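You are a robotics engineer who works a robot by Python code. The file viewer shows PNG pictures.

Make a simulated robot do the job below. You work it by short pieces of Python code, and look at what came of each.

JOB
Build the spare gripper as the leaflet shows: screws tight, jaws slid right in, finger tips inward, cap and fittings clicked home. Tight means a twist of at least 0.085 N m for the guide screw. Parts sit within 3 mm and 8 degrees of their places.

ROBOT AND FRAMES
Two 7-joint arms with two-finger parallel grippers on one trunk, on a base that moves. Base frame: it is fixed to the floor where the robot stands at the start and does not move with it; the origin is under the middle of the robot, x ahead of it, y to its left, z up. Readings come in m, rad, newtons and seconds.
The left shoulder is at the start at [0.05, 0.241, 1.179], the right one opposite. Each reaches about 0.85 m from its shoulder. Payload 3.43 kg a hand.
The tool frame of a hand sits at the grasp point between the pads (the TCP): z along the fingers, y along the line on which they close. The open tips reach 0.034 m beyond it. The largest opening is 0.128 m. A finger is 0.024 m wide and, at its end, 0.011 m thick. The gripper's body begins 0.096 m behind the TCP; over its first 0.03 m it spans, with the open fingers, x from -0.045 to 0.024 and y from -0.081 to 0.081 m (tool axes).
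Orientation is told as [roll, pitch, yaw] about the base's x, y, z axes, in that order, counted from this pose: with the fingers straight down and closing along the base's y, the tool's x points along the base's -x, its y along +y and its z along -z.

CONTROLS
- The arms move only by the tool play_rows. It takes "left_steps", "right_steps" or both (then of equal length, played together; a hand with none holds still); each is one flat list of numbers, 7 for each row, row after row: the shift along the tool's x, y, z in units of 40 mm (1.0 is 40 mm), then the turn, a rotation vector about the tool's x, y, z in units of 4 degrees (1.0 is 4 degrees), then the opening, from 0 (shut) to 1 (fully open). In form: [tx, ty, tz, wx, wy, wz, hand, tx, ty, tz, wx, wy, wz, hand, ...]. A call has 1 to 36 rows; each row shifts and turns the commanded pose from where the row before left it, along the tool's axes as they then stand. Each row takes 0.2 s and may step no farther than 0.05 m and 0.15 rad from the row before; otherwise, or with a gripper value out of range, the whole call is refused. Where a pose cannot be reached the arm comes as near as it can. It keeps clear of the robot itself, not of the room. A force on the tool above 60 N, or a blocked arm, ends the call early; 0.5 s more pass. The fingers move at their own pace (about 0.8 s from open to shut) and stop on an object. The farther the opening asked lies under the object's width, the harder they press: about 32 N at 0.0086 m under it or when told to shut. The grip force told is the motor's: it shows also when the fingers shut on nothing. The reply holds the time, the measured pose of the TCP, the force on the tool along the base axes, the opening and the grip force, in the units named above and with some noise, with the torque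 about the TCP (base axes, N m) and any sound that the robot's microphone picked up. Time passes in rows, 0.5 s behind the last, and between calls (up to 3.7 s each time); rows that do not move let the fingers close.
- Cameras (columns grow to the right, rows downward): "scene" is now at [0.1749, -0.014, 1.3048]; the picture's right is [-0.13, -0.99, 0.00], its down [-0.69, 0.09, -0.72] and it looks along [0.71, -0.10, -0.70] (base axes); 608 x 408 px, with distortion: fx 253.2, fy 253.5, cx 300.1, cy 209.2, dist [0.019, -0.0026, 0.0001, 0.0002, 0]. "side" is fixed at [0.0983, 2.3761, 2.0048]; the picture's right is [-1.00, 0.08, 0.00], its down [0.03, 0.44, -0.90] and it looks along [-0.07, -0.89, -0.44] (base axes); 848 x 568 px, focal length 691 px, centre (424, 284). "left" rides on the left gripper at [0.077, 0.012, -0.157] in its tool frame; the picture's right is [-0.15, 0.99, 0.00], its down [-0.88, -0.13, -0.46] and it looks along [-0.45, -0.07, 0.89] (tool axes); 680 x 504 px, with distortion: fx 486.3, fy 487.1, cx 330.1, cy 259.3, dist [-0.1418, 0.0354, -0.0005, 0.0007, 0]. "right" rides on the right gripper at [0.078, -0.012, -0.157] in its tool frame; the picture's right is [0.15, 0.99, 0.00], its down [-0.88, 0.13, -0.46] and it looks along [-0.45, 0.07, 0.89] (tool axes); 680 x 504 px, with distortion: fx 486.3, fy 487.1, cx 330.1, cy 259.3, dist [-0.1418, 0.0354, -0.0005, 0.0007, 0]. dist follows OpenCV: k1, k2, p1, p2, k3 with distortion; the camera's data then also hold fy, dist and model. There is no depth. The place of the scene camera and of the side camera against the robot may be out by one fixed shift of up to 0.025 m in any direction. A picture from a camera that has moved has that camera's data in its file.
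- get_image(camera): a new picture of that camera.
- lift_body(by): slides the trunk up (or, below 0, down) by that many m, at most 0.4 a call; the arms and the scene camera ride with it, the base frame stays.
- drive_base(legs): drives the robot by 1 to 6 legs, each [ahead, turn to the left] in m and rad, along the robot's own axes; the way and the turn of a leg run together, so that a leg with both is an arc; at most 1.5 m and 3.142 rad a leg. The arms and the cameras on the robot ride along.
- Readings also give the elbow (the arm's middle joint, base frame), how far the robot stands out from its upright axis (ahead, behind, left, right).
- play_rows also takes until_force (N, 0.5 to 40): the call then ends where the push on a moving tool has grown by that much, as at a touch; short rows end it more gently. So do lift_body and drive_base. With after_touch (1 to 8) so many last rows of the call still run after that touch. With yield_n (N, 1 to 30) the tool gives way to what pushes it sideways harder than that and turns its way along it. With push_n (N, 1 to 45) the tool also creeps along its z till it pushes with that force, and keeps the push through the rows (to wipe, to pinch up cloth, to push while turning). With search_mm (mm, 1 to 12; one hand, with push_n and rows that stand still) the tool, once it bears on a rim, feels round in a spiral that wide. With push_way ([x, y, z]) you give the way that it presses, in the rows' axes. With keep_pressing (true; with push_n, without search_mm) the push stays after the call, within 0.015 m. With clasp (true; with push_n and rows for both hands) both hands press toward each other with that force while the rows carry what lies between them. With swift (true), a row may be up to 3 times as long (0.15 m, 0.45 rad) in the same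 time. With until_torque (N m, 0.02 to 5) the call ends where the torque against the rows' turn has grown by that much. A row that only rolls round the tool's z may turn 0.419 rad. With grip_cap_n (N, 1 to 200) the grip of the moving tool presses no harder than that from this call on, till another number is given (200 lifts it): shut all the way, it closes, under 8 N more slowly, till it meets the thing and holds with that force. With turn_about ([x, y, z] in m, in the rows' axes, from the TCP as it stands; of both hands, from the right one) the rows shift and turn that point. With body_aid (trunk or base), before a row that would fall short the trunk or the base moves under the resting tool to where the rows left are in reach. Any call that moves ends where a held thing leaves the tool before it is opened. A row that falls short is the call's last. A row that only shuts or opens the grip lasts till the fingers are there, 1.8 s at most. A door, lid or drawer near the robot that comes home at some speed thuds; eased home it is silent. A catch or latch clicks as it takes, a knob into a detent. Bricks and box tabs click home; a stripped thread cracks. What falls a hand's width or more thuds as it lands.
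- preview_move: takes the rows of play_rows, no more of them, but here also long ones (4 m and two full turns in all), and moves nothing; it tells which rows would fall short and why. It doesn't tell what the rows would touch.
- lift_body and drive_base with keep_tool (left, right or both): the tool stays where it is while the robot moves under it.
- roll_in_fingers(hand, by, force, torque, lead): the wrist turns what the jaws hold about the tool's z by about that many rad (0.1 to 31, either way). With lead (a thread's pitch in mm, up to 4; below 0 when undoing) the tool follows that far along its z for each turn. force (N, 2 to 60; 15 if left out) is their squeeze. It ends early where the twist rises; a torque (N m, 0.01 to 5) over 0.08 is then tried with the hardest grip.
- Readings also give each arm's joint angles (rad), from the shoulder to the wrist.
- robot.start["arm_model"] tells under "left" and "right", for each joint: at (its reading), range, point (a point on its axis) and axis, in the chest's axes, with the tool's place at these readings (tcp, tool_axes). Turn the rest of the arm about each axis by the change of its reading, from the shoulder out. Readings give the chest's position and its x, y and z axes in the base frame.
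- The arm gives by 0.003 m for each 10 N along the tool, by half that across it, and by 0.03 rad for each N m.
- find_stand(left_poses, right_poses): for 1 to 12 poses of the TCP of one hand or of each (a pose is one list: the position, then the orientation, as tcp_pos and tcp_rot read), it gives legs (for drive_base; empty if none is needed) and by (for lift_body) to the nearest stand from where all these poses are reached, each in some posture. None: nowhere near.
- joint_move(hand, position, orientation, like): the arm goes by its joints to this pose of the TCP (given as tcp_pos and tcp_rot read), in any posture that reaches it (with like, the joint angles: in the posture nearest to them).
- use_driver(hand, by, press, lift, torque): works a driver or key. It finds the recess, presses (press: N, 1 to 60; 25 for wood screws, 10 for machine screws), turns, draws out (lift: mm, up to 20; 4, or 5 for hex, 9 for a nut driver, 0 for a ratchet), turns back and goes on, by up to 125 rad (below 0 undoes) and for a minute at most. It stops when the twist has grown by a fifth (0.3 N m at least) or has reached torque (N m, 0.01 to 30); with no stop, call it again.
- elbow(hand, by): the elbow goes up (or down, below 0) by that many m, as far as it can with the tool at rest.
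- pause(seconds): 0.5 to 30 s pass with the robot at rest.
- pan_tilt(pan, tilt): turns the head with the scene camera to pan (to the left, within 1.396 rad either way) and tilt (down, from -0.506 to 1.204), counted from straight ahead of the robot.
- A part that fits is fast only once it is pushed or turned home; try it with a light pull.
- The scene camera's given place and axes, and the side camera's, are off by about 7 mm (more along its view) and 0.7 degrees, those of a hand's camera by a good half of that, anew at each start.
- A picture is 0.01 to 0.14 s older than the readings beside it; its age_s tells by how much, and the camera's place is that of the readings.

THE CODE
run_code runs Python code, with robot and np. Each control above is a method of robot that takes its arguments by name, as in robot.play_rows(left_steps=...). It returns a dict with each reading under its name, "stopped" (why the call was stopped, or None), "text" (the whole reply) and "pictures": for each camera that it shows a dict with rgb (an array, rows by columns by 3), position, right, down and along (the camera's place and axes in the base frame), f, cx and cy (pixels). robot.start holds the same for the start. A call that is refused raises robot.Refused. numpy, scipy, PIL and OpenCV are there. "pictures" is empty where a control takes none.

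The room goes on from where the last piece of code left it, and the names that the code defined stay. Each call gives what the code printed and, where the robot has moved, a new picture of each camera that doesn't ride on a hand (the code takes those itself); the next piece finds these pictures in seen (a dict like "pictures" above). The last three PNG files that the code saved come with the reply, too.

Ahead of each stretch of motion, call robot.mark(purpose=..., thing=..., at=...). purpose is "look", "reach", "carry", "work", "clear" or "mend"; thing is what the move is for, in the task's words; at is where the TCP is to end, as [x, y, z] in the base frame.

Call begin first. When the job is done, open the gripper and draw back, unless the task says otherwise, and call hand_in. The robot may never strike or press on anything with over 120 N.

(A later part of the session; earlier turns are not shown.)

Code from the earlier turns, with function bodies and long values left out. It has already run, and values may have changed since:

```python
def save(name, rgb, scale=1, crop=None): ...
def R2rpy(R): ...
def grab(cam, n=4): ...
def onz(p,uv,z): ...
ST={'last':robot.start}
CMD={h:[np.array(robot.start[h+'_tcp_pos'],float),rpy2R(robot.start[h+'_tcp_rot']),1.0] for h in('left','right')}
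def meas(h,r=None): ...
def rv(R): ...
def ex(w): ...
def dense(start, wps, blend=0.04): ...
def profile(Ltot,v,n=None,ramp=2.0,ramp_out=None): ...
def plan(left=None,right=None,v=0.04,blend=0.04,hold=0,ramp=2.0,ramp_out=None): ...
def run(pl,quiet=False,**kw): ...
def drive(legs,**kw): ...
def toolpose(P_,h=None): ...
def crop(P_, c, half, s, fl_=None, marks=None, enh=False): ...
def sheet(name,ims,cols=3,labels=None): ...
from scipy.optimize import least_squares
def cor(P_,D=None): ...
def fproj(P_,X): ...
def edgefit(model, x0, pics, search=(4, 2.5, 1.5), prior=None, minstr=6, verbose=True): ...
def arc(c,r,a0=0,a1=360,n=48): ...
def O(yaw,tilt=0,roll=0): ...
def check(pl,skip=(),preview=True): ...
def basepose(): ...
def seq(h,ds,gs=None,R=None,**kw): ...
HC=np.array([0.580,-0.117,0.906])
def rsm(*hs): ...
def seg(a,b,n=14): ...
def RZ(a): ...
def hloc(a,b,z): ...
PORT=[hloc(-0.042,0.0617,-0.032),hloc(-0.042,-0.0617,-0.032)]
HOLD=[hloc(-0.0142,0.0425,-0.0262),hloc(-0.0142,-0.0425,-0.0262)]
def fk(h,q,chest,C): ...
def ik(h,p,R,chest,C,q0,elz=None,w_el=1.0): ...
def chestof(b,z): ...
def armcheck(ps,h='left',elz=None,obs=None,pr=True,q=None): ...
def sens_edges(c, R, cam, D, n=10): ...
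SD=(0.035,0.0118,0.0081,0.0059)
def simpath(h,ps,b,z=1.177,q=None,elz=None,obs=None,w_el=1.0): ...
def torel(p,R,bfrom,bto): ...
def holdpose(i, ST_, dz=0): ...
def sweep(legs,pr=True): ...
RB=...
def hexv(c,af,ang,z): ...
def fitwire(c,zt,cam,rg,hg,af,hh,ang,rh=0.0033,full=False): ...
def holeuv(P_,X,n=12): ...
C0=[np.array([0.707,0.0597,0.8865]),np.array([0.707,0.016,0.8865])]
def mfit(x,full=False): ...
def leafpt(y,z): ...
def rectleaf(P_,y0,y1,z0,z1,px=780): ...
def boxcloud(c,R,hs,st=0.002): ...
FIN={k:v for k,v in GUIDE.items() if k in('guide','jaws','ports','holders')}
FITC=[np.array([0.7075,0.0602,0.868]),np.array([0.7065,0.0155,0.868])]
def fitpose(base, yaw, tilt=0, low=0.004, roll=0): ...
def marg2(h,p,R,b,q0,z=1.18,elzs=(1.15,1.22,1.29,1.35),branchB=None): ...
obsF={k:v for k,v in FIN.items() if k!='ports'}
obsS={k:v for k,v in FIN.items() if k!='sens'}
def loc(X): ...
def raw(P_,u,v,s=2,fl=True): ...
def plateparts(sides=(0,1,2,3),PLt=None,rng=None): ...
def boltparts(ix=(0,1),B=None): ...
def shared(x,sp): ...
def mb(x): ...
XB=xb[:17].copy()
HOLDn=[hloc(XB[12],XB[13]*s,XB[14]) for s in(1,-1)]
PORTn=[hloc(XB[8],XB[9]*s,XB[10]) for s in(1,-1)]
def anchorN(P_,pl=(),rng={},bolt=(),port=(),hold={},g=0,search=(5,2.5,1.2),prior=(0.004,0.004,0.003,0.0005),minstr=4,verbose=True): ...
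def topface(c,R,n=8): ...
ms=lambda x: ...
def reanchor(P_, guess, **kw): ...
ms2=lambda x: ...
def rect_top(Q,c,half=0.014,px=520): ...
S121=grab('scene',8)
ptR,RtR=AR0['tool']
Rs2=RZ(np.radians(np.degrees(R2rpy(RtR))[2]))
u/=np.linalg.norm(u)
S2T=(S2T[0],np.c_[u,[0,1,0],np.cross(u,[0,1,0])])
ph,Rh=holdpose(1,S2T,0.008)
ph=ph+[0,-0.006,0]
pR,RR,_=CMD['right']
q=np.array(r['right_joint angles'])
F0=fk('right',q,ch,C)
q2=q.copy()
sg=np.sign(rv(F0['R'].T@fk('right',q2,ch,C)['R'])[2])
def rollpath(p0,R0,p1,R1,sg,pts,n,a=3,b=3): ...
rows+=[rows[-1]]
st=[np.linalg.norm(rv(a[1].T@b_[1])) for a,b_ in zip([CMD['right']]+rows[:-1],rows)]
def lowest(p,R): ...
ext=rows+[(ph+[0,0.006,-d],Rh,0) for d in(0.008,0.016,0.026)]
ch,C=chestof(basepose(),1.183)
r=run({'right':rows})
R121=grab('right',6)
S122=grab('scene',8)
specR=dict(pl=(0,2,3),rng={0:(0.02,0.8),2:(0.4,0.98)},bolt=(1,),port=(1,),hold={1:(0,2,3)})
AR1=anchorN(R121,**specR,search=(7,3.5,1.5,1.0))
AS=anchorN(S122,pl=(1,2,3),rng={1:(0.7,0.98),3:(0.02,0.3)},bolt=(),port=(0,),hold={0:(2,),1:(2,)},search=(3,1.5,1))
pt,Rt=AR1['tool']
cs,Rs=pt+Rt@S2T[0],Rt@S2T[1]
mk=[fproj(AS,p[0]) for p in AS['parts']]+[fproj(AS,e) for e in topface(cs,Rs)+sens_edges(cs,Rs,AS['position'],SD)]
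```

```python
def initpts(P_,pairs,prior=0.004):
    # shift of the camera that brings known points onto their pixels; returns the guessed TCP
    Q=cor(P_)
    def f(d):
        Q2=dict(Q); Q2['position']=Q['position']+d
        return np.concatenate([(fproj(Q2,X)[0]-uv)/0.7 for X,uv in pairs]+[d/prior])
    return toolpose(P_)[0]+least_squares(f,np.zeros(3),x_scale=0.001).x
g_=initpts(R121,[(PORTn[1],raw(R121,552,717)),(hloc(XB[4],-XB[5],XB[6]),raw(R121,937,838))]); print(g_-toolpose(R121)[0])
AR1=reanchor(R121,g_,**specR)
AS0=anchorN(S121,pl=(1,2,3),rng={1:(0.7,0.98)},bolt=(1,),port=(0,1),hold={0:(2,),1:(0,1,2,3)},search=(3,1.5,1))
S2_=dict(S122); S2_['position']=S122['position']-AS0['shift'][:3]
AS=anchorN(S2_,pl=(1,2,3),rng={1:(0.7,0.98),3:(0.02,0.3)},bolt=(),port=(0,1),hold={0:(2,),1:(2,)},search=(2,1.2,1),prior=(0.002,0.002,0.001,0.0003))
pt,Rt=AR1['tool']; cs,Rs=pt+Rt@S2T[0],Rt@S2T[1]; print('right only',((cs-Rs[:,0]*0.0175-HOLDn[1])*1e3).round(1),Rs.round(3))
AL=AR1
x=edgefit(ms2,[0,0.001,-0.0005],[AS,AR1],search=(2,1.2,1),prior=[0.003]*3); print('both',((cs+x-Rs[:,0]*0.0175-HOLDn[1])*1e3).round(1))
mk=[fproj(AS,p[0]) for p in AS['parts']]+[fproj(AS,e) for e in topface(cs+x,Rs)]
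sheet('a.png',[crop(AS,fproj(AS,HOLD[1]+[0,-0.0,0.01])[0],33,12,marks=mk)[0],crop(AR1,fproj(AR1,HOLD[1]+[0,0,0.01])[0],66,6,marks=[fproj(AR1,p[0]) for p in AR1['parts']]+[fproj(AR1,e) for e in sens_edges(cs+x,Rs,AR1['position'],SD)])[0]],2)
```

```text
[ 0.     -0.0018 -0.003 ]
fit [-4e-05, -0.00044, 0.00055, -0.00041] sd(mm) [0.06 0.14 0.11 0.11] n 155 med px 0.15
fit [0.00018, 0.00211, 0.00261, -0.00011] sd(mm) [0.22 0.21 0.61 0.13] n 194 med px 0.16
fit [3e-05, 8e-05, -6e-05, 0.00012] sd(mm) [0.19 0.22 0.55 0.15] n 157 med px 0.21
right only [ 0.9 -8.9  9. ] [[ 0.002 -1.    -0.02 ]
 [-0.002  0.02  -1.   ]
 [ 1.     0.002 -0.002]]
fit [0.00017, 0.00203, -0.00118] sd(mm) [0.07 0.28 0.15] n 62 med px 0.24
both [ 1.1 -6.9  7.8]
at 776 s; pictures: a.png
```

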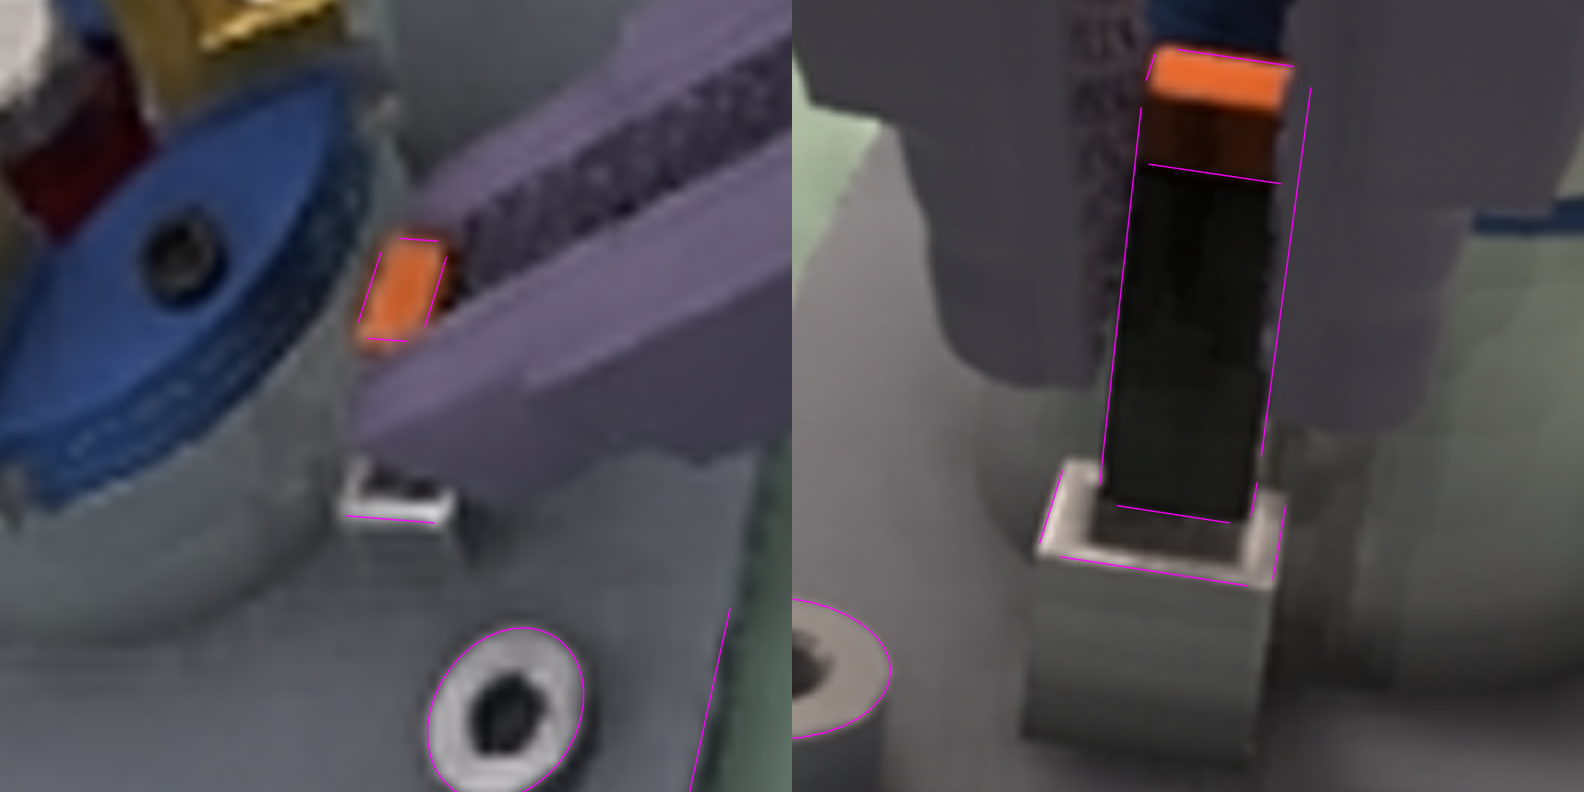

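```python
p0,R0,g0=CMD['right']; p0=p0.copy(); R0=R0.copy(); m0=meas('right')[0]
robot.mark(purpose='work',thing='sensor',at=(p0+[-0.001,0.0067,-0.025]).round(4).tolist())
lat=np.array([-0.001,0.0067,0]); fr=[0.25,0.6,0.9,1]
dz=np.cumsum([0.6,1,1.3,1.5,1.5,1.5,1.5,1.8,2.3,2.5,2.5,2.3,1.8,1.4,1.2,1,1,1,1])*1e-3
r=seq('right',[lat*(fr[i] if i<4 else 1)+[0,0,-d] for i,d in enumerate(dz)],until_force=4.0)
if r['stopped']: CMD['right'][1]=R0; CMD['right'][2]=g0
print('went',((meas('right')[0]-m0)*1e3).round(1),r['right_joint angles'])
R122=grab('right',6); S123=grab('scene',8)
g_=AR1['tool'][0]+lat; g_[2]+=(meas('right')[0]-m0)[2]
AR2=reanchor(R122,g_,**dict(specR,hold={1:(3,)}),search=(5,2.5,1.2))
pt,Rt=AR2['tool']; cs,Rs=pt+Rt@S2T[0],Rt@S2T[1]; print('right only',((cs-Rs[:,0]*0.0175-HOLDn[1])*1e3).round(1))
sheet('a.png',[crop(S123,fproj(AS,HOLD[1]+[0,-0.0,0.01])[0],33,12)[0],crop(AR2,fproj(AR2,HOLD[1]+[0,0,0.0])[0],66,6,marks=[fproj(AR2,p[0]) for p in AR2['parts']]+[fproj(AR2,e) for e in sens_edges(cs,Rs,AR2['position'],SD)])[0]],2)
```

```text
right pos [ 0.565  -0.1858  0.9112] rpy [  0.2 -42.1  88.6] err mm [1.5 0.  5.3] F [0.1, 0.1, 0.2] T [0.02, 0.01, 0.01] w 0.0111 gf 31.8
  t 780.4 stopped: stopped in row 18 (right hand): the force on the tool changed by as much as was asked; the commanded pose now lies on the row's line, as far along as the tool got | base [0.2358, -0.2962, 0.028] chest z 1.1824 ["right joints allow a turn about the tool's z of: [6.283, -1.396]", 'stops so far: 3', "stopped in row 18 (right hand): the force on the tool changed by as much as was asked; the commanded pose now lies on the row's line, as far along as the tool got"]
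went [ -1.3   6.2 -24.2] [1.529, 0.394, -1.861, 2.066, -1.967, 0.606, -2.831]
fit [0.00023, 0.00015, 0.00043, -0.00045] sd(mm) [0.07 0.14 0.1  0.11] n 127 med px 0.3
right only [  0.1  -2.4 -15.6]
at 780 s; pictures: scene, side, a.png
```

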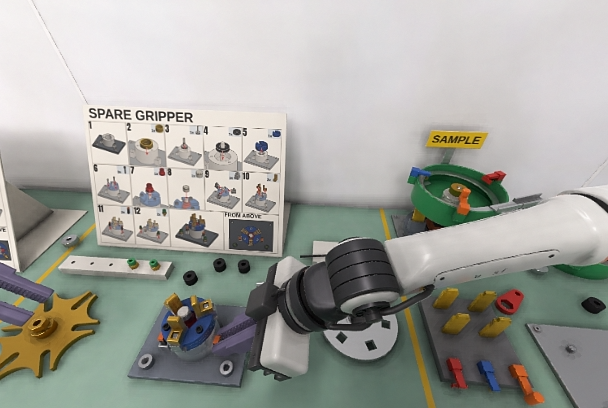

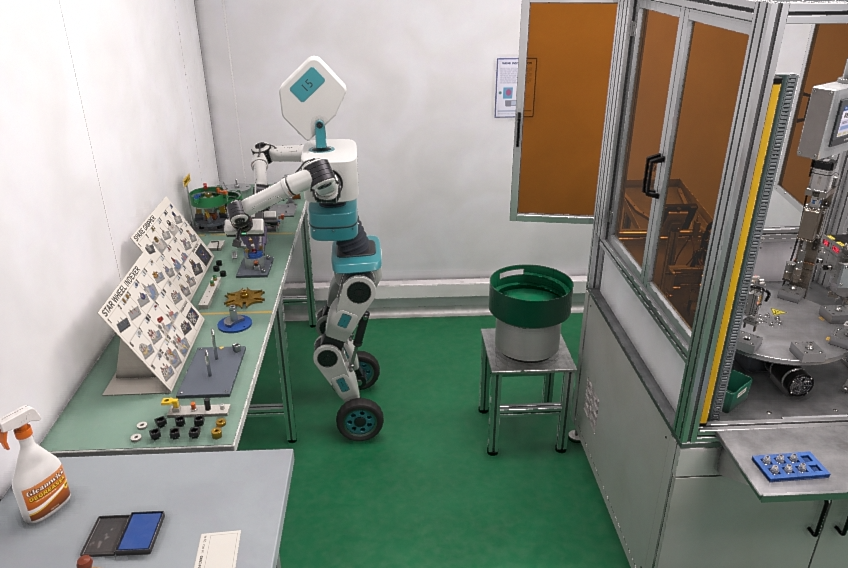

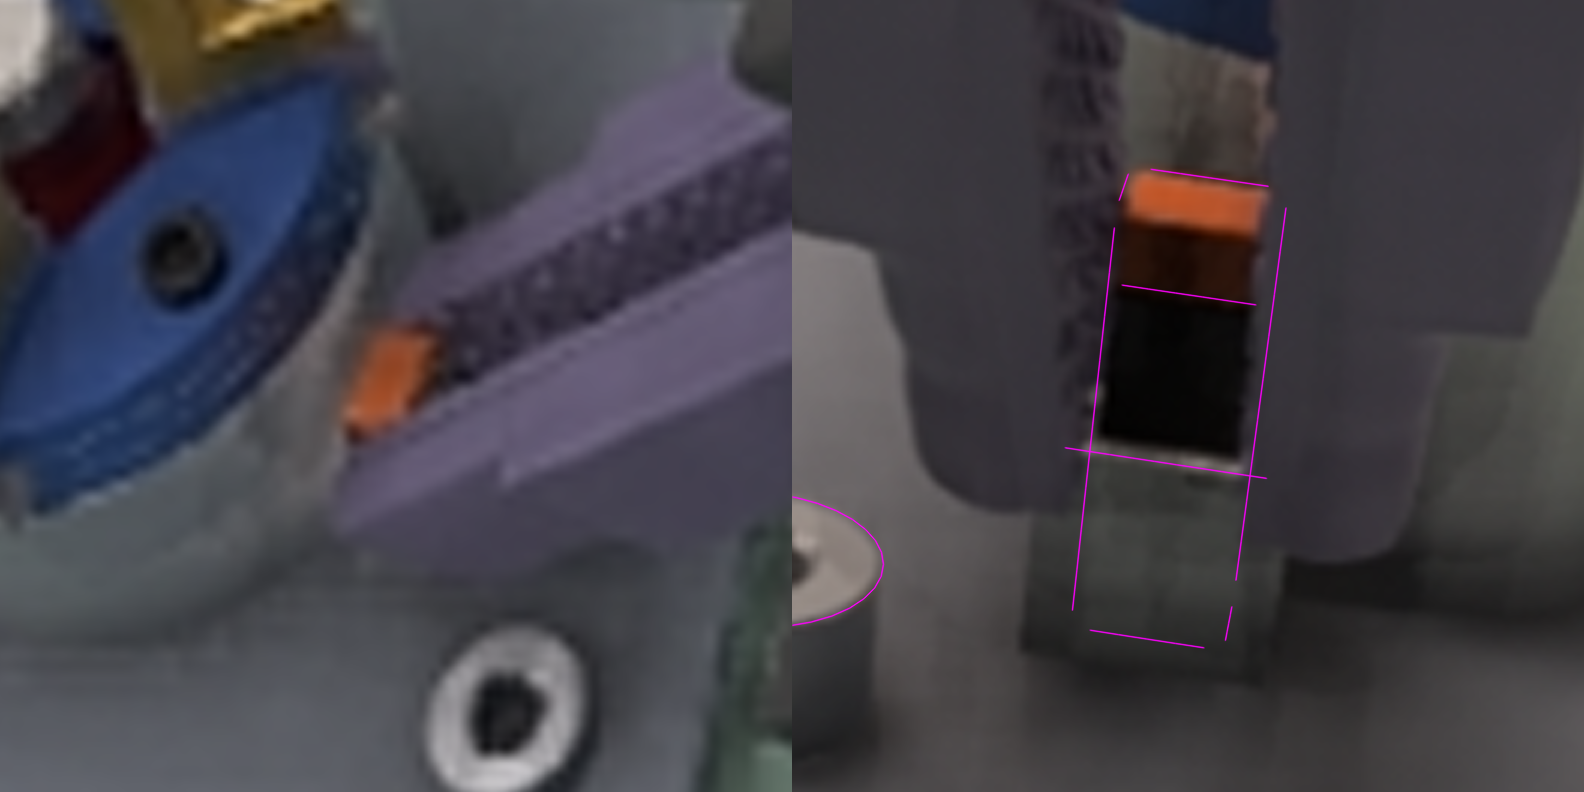

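```python
pR,RR,_=CMD['right']; gO=0.0175/0.128; gF=0.024/0.128
pup=np.array([0.655,-0.26,1.035]); Rup=O(25,0)
plx=plan(right=[(pR-RR[:,2]*0.04,RR,gO),(pup,Rup,gF)],v=0.04,blend=0.02)
rows=[(pR,RR,gO)]*2+[(p,R,max(g,gO)) for p,R,g in plx['right']]
print(len(rows),np.round([np.linalg.norm(rv(a[1].T@b_[1])) for a,b_ in zip(rows[:-1],rows[1:])],2))
for o in armcheck(rows,'right',obs={**obsS,**RB},pr=False)[1::2]: print(*o)
check({'right':rows})
bA=basepose(); bB=np.array([bA[0],bA[1],0.70]); print(torel(pup,Rup,bA,bB)[0])
q=np.array([1.47,0.1,-1.52,0.98,-1.68,1.55,-1.6])
for nm,X in(('f0',FITC[0]),('f1',FITC[1]),('p0',PORT[0]),('p1',PORT[1])):
    for dz in(0,0.1): print(nm,dz,simpath('right',[fitpose(X+[0,0,dz],-1,0)+(0.15,)],bB,1.18,q,1.2,obs=obsF)[0][1:])
```

```text
15 [0.   0.   0.02 0.11 0.13 0.13 0.13 0.13 0.13 0.13 0.13 0.13 0.1  0.03]
1 0.0 [0.586, -0.633, 1.165] [('tip+/holders', 2.3), ('tip-/holders', 3.1), ('tip-/housing', 3.5)] [1.53, 0.39, -1.86, 2.06, -1.96, 0.61, -2.84]
3 0.0 [0.575, -0.662, 1.165] [('tip-/jaws', 22.2), ('tip-/brass', 23.2), ('tip-/guide', 25.5)] [1.52, 0.5, -1.76, 2.14, -1.87, 0.7, -2.91]
5 0.0 [0.578, -0.653, 1.165] [('tip+/brass', 36.4), ('tip-/brass', 38.7), ('tip+/guide', 39.0)] [1.51, 0.47, -1.61, 2.13, -1.82, 0.97, -2.71]
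7 0.0 [0.586, -0.631, 1.165] [('tip+/brass', 40.5), ('tip+/jaws', 48.6), ('fin+/brass', 53.0)] [1.5, 0.39, -1.48, 2.05, -1.76, 1.23, -2.53]
9 0.0 [0.594, -0.602, 1.165] [('tip+/brass', 55.2), ('fin+/brass', 64.8), ('tip+/jaws', 68.6)] [1.5, 0.29, -1.37, 1.92, -1.7, 1.49, -2.37]
11 0.0 [0.599, -0.57, 1.165] [('tip+/brass', 77.8), ('fin+/brass', 86.2), ('tip-/brass', 111.0)] [1.49, 0.19, -1.28, 1.74, -1.67, 1.72, -2.24]
13 0.0 [0.6, -0.54, 1.165] [('tip+/brass', 98.7), ('fin+/brass', 106.5), ('elbow/orange', 127.4)] [1.49, 0.09, -1.2, 1.56, -1.67, 1.91, -2.14]
right 15 rows; min clearance [(1.9, 'housing', 7, 0), (1.9, 'housing', 7, 1), (8.1, 'housing', 7, 2)]
every row is in reach
[ 0.5385 -0.0055  1.035 ]
f0 0 (0.0, [0.644, -0.228, 1.199], [('tip-/leaflet', 51.9), ('tip+/leaflet', 52.3), ('fin-/leaflet', 65.9)], [1.66, -0.04, -2.01, 0.74, -1.18, 1.35, -1.71])
f0 0.1 (0.0, [0.647, -0.231, 1.2], [('tip-/leaflet', 101.8), ('tip+/leaflet', 102.2), ('fin-/leaflet', 115.9)], [1.63, -0.02, -1.41, 0.71, -1.66, 1.72, -1.69])
f1 0 (0.0, [0.686, -0.279, 1.2], [('tip-/leaflet', 51.6), ('tip+/leaflet', 52.0), ('fin-/leaflet', 65.6)], [1.65, 0.17, -1.87, 1.08, -1.36, 1.36, -1.56])
f1 0.1 (0.0, [0.688, -0.282, 1.2], [('tip-/leaflet', 101.4), ('tip+/leaflet', 101.6), ('fin-/leaflet', 115.6)], [1.63, 0.19, -1.45, 1.06, -1.59, 1.71, -1.55])
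p0 0 (0.0, [0.7, -0.303, 1.2], [('tip-/holders', 6.4), ('fin-/guide', 9.4), ('tip-/sens', 9.8)], [1.65, 0.27, -1.76, 1.79, -1.53, 1.39, -0.91])
p0 0.1 (0.0, [0.701, -0.304, 1.2], [('tip-/brass', 32.7), ('fin-/brass', 46.4), ('tip-/guide', 53.9)], [1.63, 0.27, -1.42, 1.77, -1.48, 1.73, -0.91])
p1 0 (0.0, [0.734, -0.399, 1.2], [('tip+/holders', 6.6), ('fin+/guide', 9.5), ('tip+/sens', 10.0)], [1.66, 0.59, -1.78, 2.26, -1.62, 1.4, -0.76])
p1 0.1 (0.0, [0.734, -0.4, 1.2], [('tip+/brass', 32.6), ('fin+/brass', 46.3), ('tip-/brass', 53.8)], [1.63, 0.6, -1.37, 2.24, -1.39, 1.72, -0.76])
at 780 s; pictures: scene, side
```

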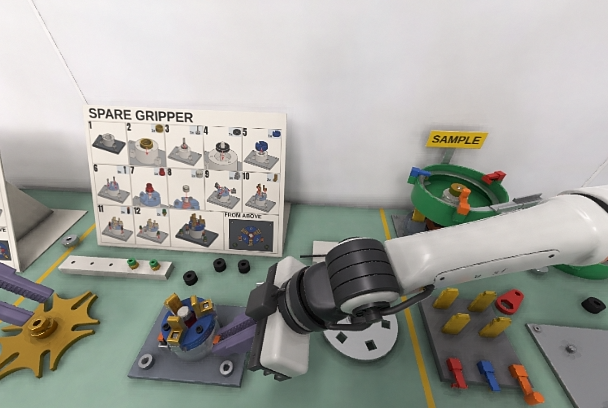

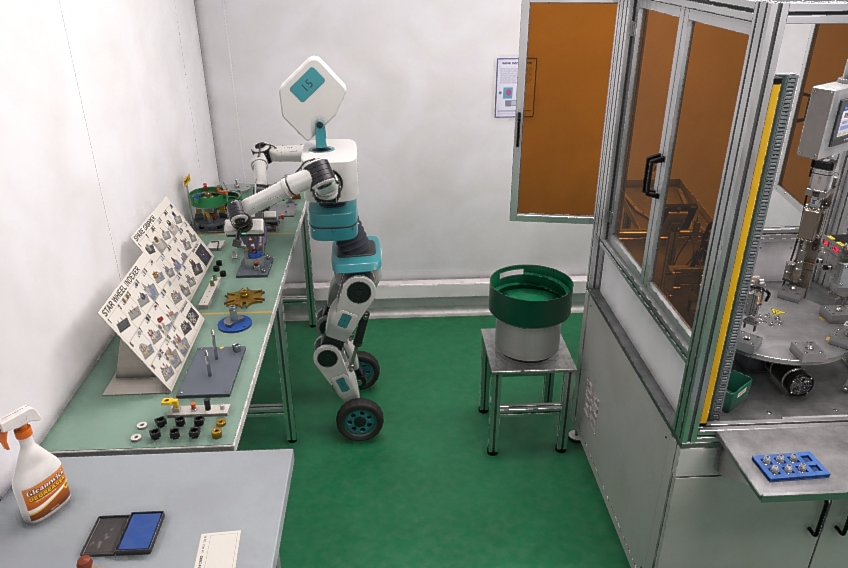

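```python
pup=np.array([0.70,-0.275,1.025]); Rup=O(22,0)
plx=plan(right=[(pR-RR[:,2]*0.04,RR,gO),(pup,Rup,gF)],v=0.04,blend=0.02)
rows=[(pR,RR,gO)]*2+[(p,R,max(g,gO)) for p,R,g in plx['right']]
ok=check({'right':rows}); print(min(o[3][0][1] for o in armcheck(rows,'right',obs={**obsS,**RB},pr=False)[3:]))
if ok:
    robot.mark(purpose='clear',thing='sensor',at=pup.tolist())
    r=run({'right':rows}); print(r['right_joint angles'],r['right_elbow'])
    S124=grab('scene',8); R123=grab('right',4)
    sweep([[0,0.70-basepose()[2]]])
    sheet('a.png',[crop(S124,fproj(AS,HC+[-0.01,0,-0.01])[0],66,6,enh=True)[0],R123['rgb']],2)
```

```text
right 16 rows; min clearance [(1.9, 'housing', 7, 0), (1.9, 'housing', 7, 1), (7.7, 'housing', 7, 2)]
every row is in reach
21.2
right pos [ 0.6993 -0.2737  1.0245] rpy [ 0.  -0.1 21.8] err mm [-0.7  1.3 -0.5] F [-0.3, 0.5, 0.2] T [-0.02, -0.02, -0.04] w 0.026 gf 0.1
  t 784.5 stopped: None | base [0.2357, -0.2962, 0.028] chest z 1.1822 ["right joints allow a turn about the tool's z of: [5.76, -0.698]", 'stops so far: 3']
[1.916, 0.129, -1.782, 1.4, -1.204, 1.471, -2.281] [0.585, -0.5521, 1.2845]
after leg 0 [ 0.234 -0.298  0.7  ]
('left', 0) (np.float64(0.103), 'asm', [0.23, -0.3, 0.02])
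('right', 0) (np.float64(0.024), 'asm', [0.23, -0.3, 0.45])
bench leg distance 0.324
at 784 s; pictures: scene, side, a.png
```

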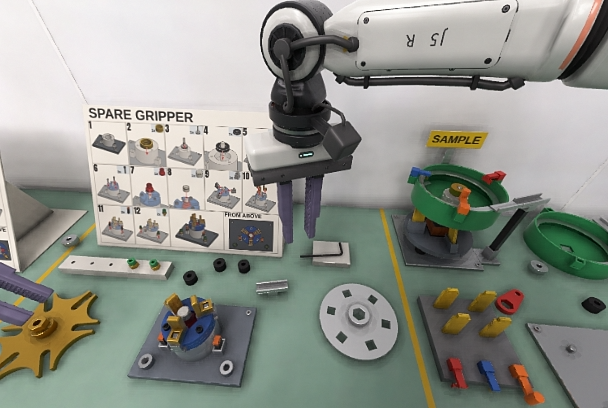

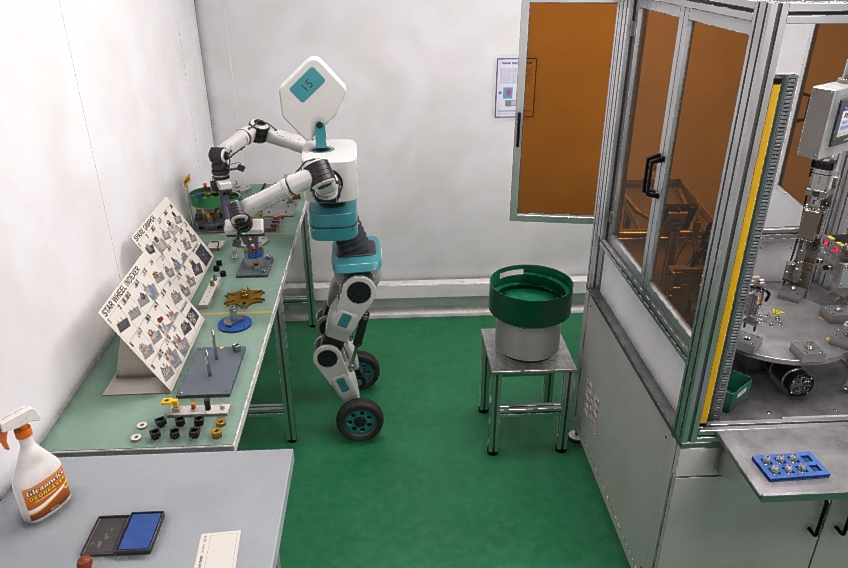

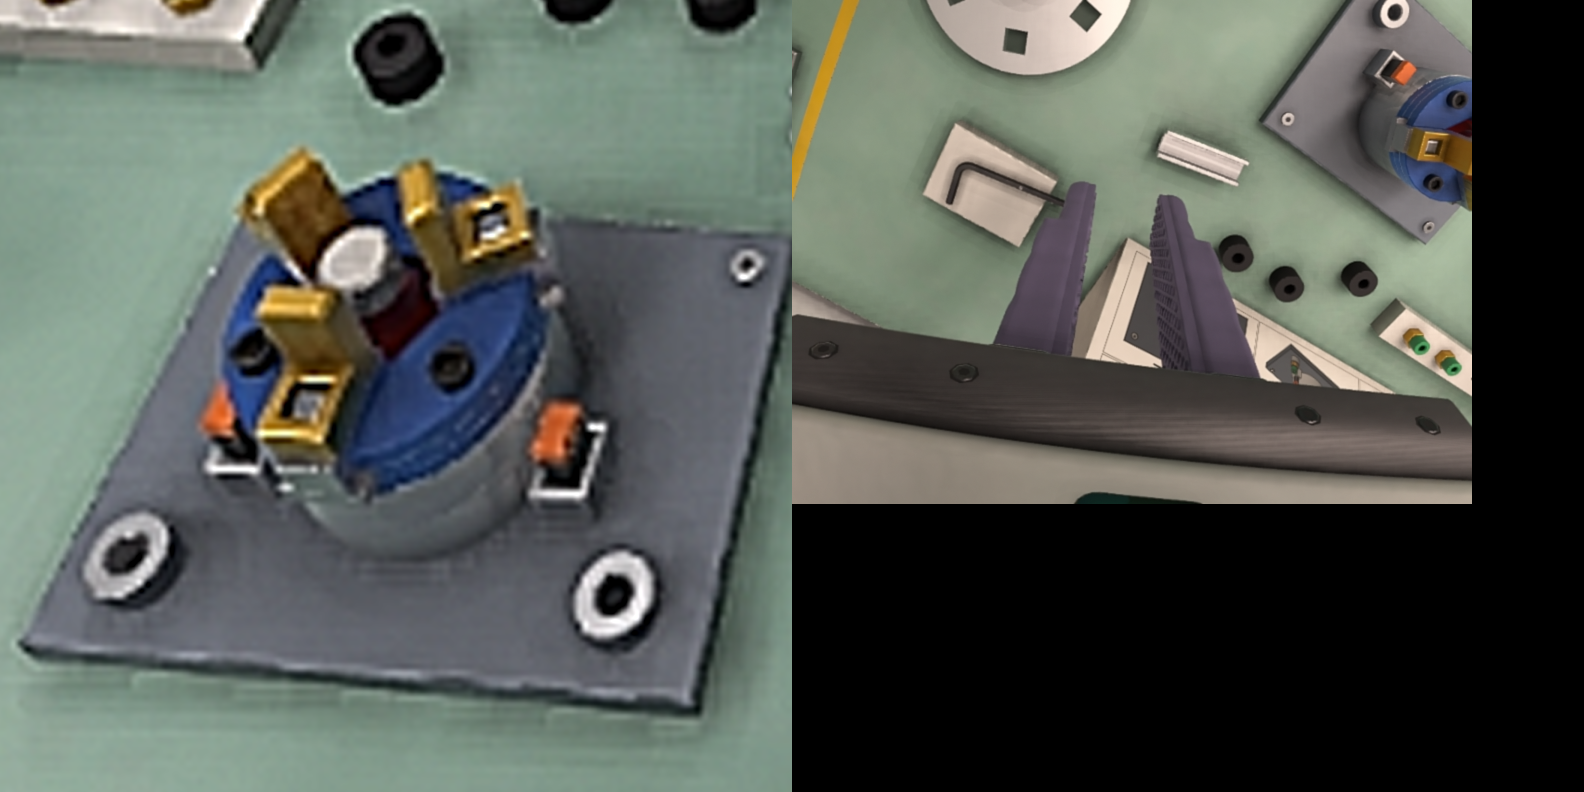

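```python
gl,gr=CMD['left'][2],CMD['right'][2]
bA=basepose(); turn=0.70-bA[2]
pe,_=torel(CMD['right'][0],CMD['right'][1],bA,np.array([bA[0],bA[1],0.70]))
robot.mark(purpose='reach',thing='fitting',at=pe.round(3).tolist())
r=drive([[0.0,float(turn)]])
rsm(); CMD['left'][2]=gl; CMD['right'][2]=gr
R124=grab('right',6); S125=grab('scene',8)
save('a.png',R124['rgb'],2)
print(ST['last']['right_joint angles'],ST['last']['right_elbow'])
```

```text
left pos [0.2537 0.1734 1.0296] rpy [ -0.1 -42.3 -51.6] err mm [0. 0. 0.] F [0.1, -1.4, 0.6] T [0.01, -0.02, 0.02] w 0.0169 gf 0.1
right pos [0.577  0.0159 1.0254] rpy [ 0.2 -0.1 61.3] err mm [0. 0. 0.] F [-0.5, -0.2, -0.8] T [-0.02, 0.02, 0.02] w 0.0238 gf 0.0
  t 787.0 stopped: None | base [0.2353, -0.2986, 0.713] chest z 1.1822 ['stops so far: 3']
stands out [0.512, 0.28, 0.578, 0.324] chest [0.2343, -0.2985, 1.1822] [[0.7561, 0.6544, 0.0001], [-0.6544, 0.7561, -0.0002], [-0.0002, 0.0001, 1.0]]
[1.915, 0.127, -1.78, 1.398, -1.204, 1.473, -2.281] [0.6671, -0.2718, 1.2785]
at 787 s; pictures: scene, side, a.png
```

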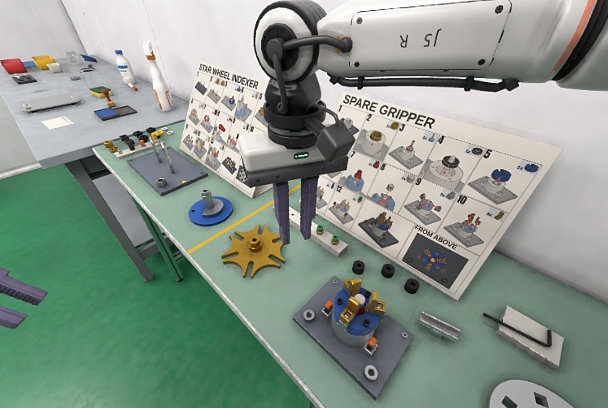

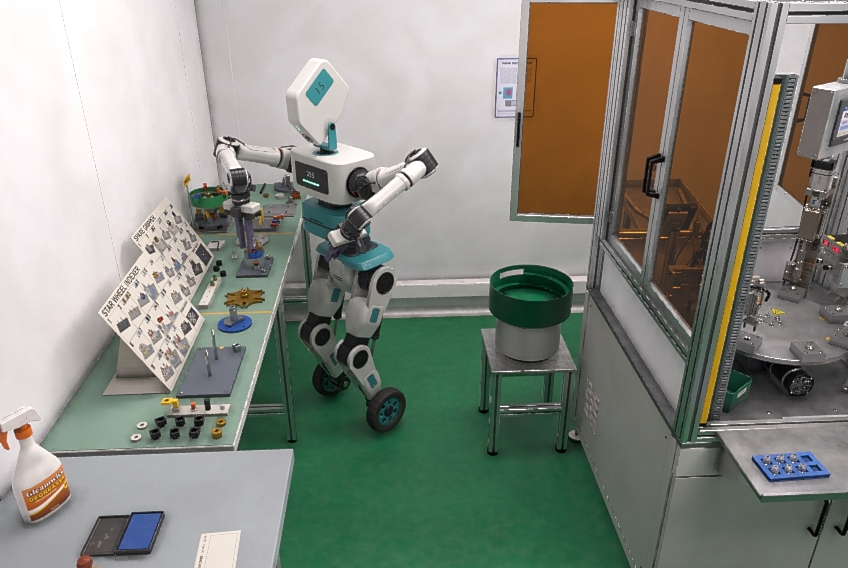

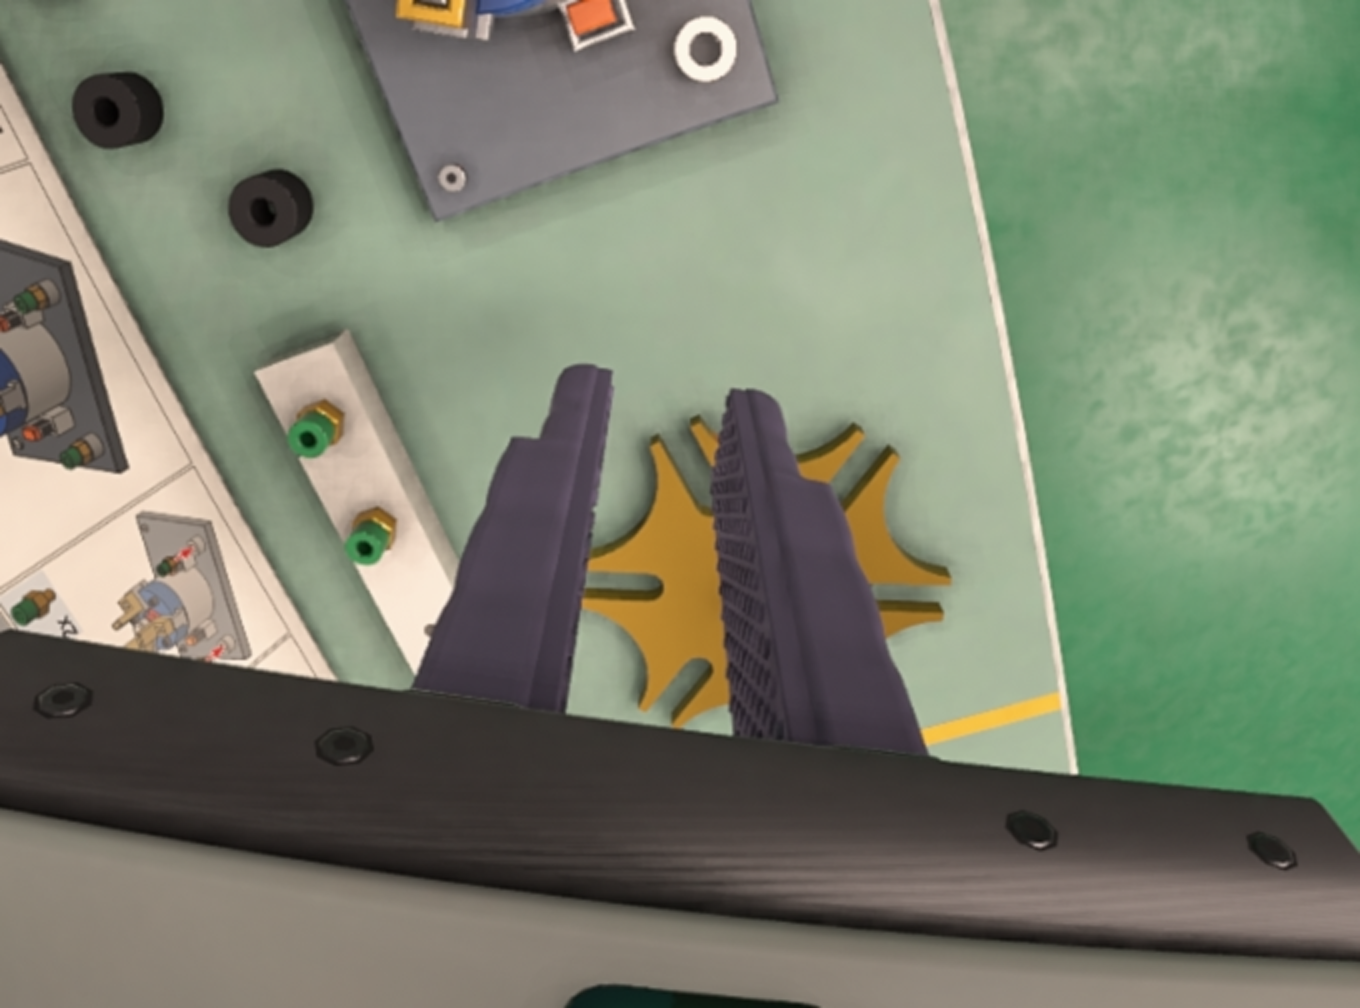

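```python
FD=dict(rg=0.0068,hg=0.0092,af=0.0145,hh=0.009,rh=0.00277)
def fitparts(top_,cam,ang=29,full=False,sil=True,hexb=True):
    es=fitwire(top_,top_[2],cam,FD['rg'],FD['hg'],FD['af'],FD['hh'],ang,FD['rh'],full=True); keep=es[:2]+(es[2:4] if sil else [])+[es[4]]; v=cam-top_
    if hexb:
        for k in range(6):
            an=np.radians(ang+60*(k+1)); e=es[5+k]
            if full: keep.append(e)
            elif (np.cos(an)*v[0]+np.sin(an)*v[1])/np.hypot(v[0],v[1])>0.4: keep.append(seg(e[0]*0.85+e[-1]*0.15,e[0]*0.15+e[-1]*0.85,6))
    return keep
def fitfit(Q,top0,ang=29,zprior=0.0005,name=None,**kw):
    uv=holeuv(Q,top0,10)
    if uv is not None: top0=onz(Q,uv,top0[2])
    m=lambda x:[(e,) for e in fitparts(top0+x[:3],Q['position'],ang,**kw)]
    x=edgefit(m,np.zeros(3),[Q],search=(2.5,1.5,1),prior=[0.003,0.003,zprior],minstr=5); T=top0+x[:3]
    hf=0.022*Q['f']/np.linalg.norm(Q['position']-T)
    im=crop(Q,fproj(Q,T-[0,0,0.008])[0],hf,395/hf,fl_=bool(Q['down'][2]>0),marks=[fproj(Q,e) for e in fitparts(T,Q['position'],ang,**kw)])[0][:788,:788]
    return T,im
AQ=anchorN(R124,pl=(0,1,2),rng={0:(0.65,0.98),2:(0.02,0.2)},bolt=(0,),port=(0,),search=(6,3,1.5))
Q=cor(R124); ims=[]
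for X in C0:
    T,im=fitfit(Q,X); ims.append(im); print(T.round(4))
sheet('a.png',ims,2)
m=lambda x:[(arc(PORTn[0]+[x[0],x[1],0],x[2],n=30),)]
x=edgefit(m,[0,0,0.0046],[AQ],search=(2,1.2,1))
sheet('b.png',[crop(AQ,fproj(AQ,(PORTn[0]+HOLDn[0])/2)[0],50,8,fl_=False,enh=True)[0],crop(R124,(20,305),30,13,fl_=False,enh=True)[0]],2)
```

```text
fit [0.00047, 0.00088, -0.00042, 0.00017] sd(mm) [0.09 0.05 0.29 0.11] n 108 med px 0.14
fit [0.00036, -0.00027, 8e-05] sd(mm) [0.26 0.2  0.49] n 75 med px 0.13
[0.7083 0.0609 0.8866]
fit [-0.00097, -0.0008, 0.00241] sd(mm) [0.76 0.37 1.51] n 81 med px 0.13
[0.7062 0.0155 0.8889]
fit [-3e-05, 2e-05, 0.00495] sd(mm) [0.07 0.07 0.05] n 30 med px 0.12
at 787 s; pictures: a.png, b.png
```

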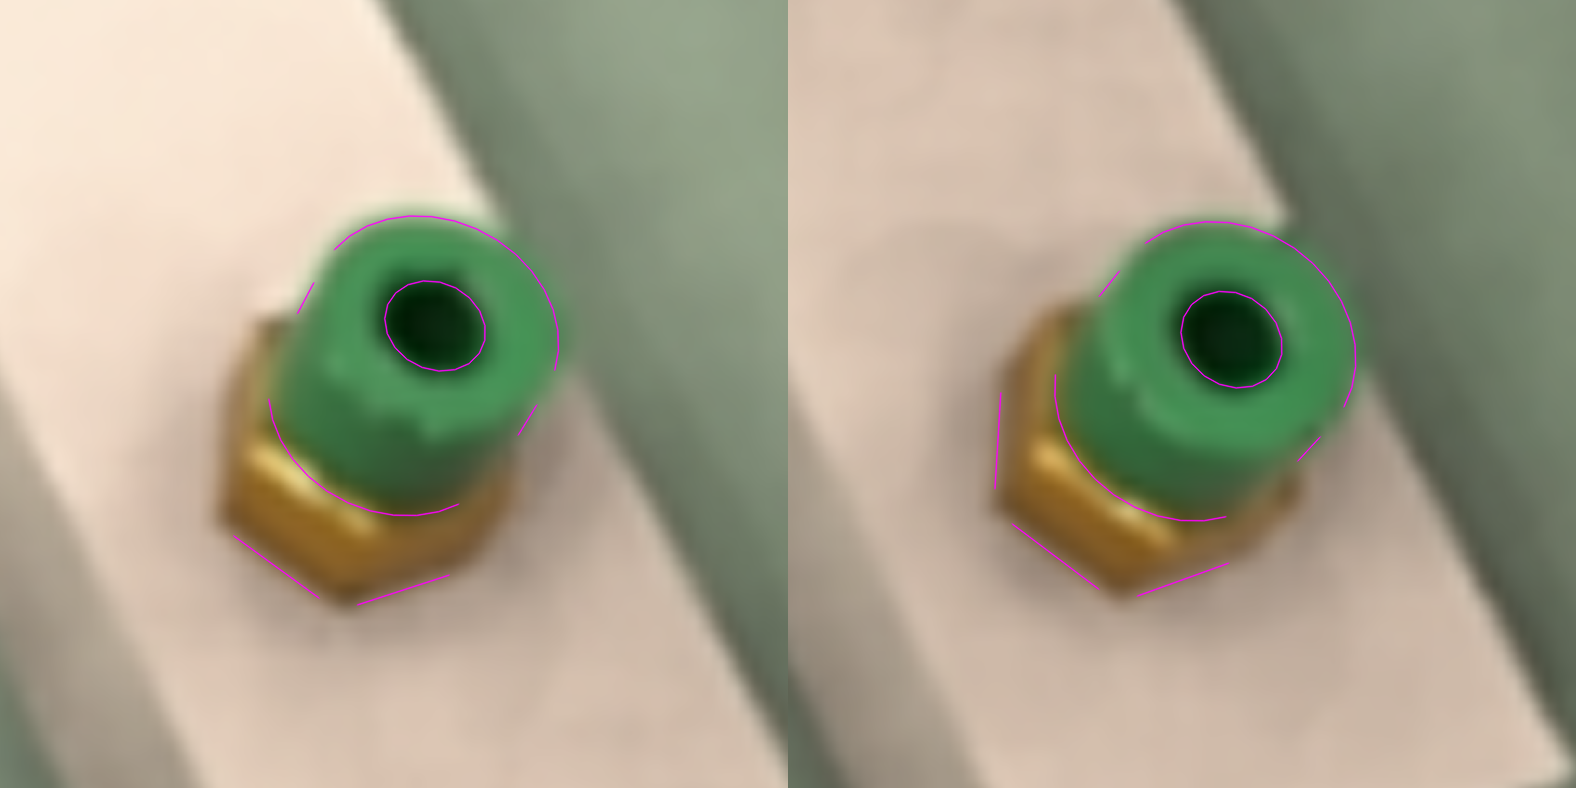

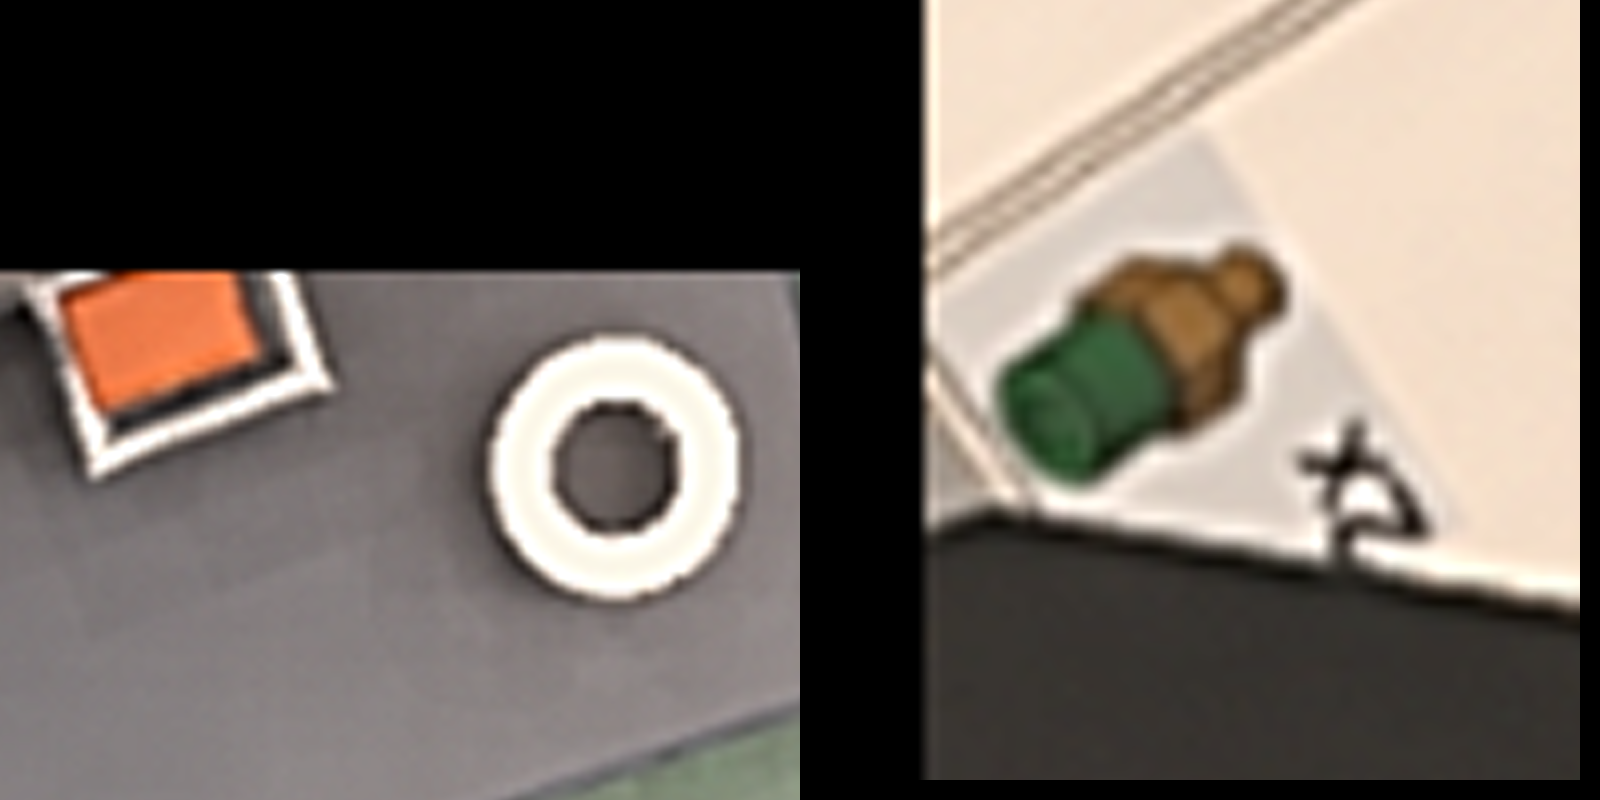

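```python
RF=O(-1,0); pf=np.array([0.708,0.0607,0.928])
pl=plan(right=[(pf+[-0.012,-0.004,0.04],RF,gF),(pf,RF,gF)],v=0.04,blend=0.035,hold=1)
ok=check(pl); oo=armcheck(pl['right'],'right',obs=FIN,pr=False); print(min(o[3][0][1] for o in oo),oo[-1])
if ok:
    robot.mark(purpose='reach',thing='fitting',at=pf.tolist())
    r=run(pl); print(r['right_joint angles'],r['right_elbow'])
    R125=grab('right',6); S126=grab('scene',8)
    Q=cor(R125); ims=[]; Ts=[]
    for X in C0:
        T,im=fitfit(Q,X+[0.0007,0.0007,0]); ims.append(im); Ts.append(T)
    pt,Rt=toolpose(R125); print(Ts,pt,'rel',((Ts[0]-pt)*1e3).round(1)); sheet('a.png',ims,2); save('b.png',R125['rgb'][::-1,::-1],2)
```

```text
right 13 rows; min clearance [(62.1, 'leaflet', 7, 11), (62.1, 'leaflet', 7, 12), (68.8, 'leaflet', 7, 10)]
every row is in reach
62.1 (12, 0.0, [0.615, -0.21, 1.257], [('tip-/leaflet', 62.1), ('tip+/leaflet', 62.5), ('fin-/leaflet', 76.5)], [1.87, -0.16, -2.55, 0.77, -0.56, 1.2, -1.85])
right pos [0.7092 0.0589 0.9275] rpy [ 0.3  0.1 -0.8] err mm [ 1.2 -1.8 -0.5] F [0.2, -0.4, 0.5] T [-0.02, -0.02, -0.02] w 0.0238 gf 0.0
  t 789.8 stopped: None | base [0.2353, -0.2986, 0.713] chest z 1.1822 ["right joints allow a turn about the tool's z of: [4.712, -1.222]", 'stops so far: 3']
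[1.681, 0.007, -1.934, 0.789, -1.232, 1.393, -1.679] [0.6537, -0.2326, 1.2098]
fit [-0.00121, -0.00173, 0.00287] sd(mm) [0.3  0.08 0.83] n 59 med px 0.14
fit [-0.0007, 0.00211, 0.00327] sd(mm) [0.28 0.13 0.78] n 63 med px 0.1
[array([0.7081, 0.0593, 0.8894]), array([0.7069, 0.015 , 0.8898])] [0.7078 0.0571 0.9283] rel [  0.3   2.2 -39. ]
at 790 s; pictures: scene, side, a.png, b.png
```

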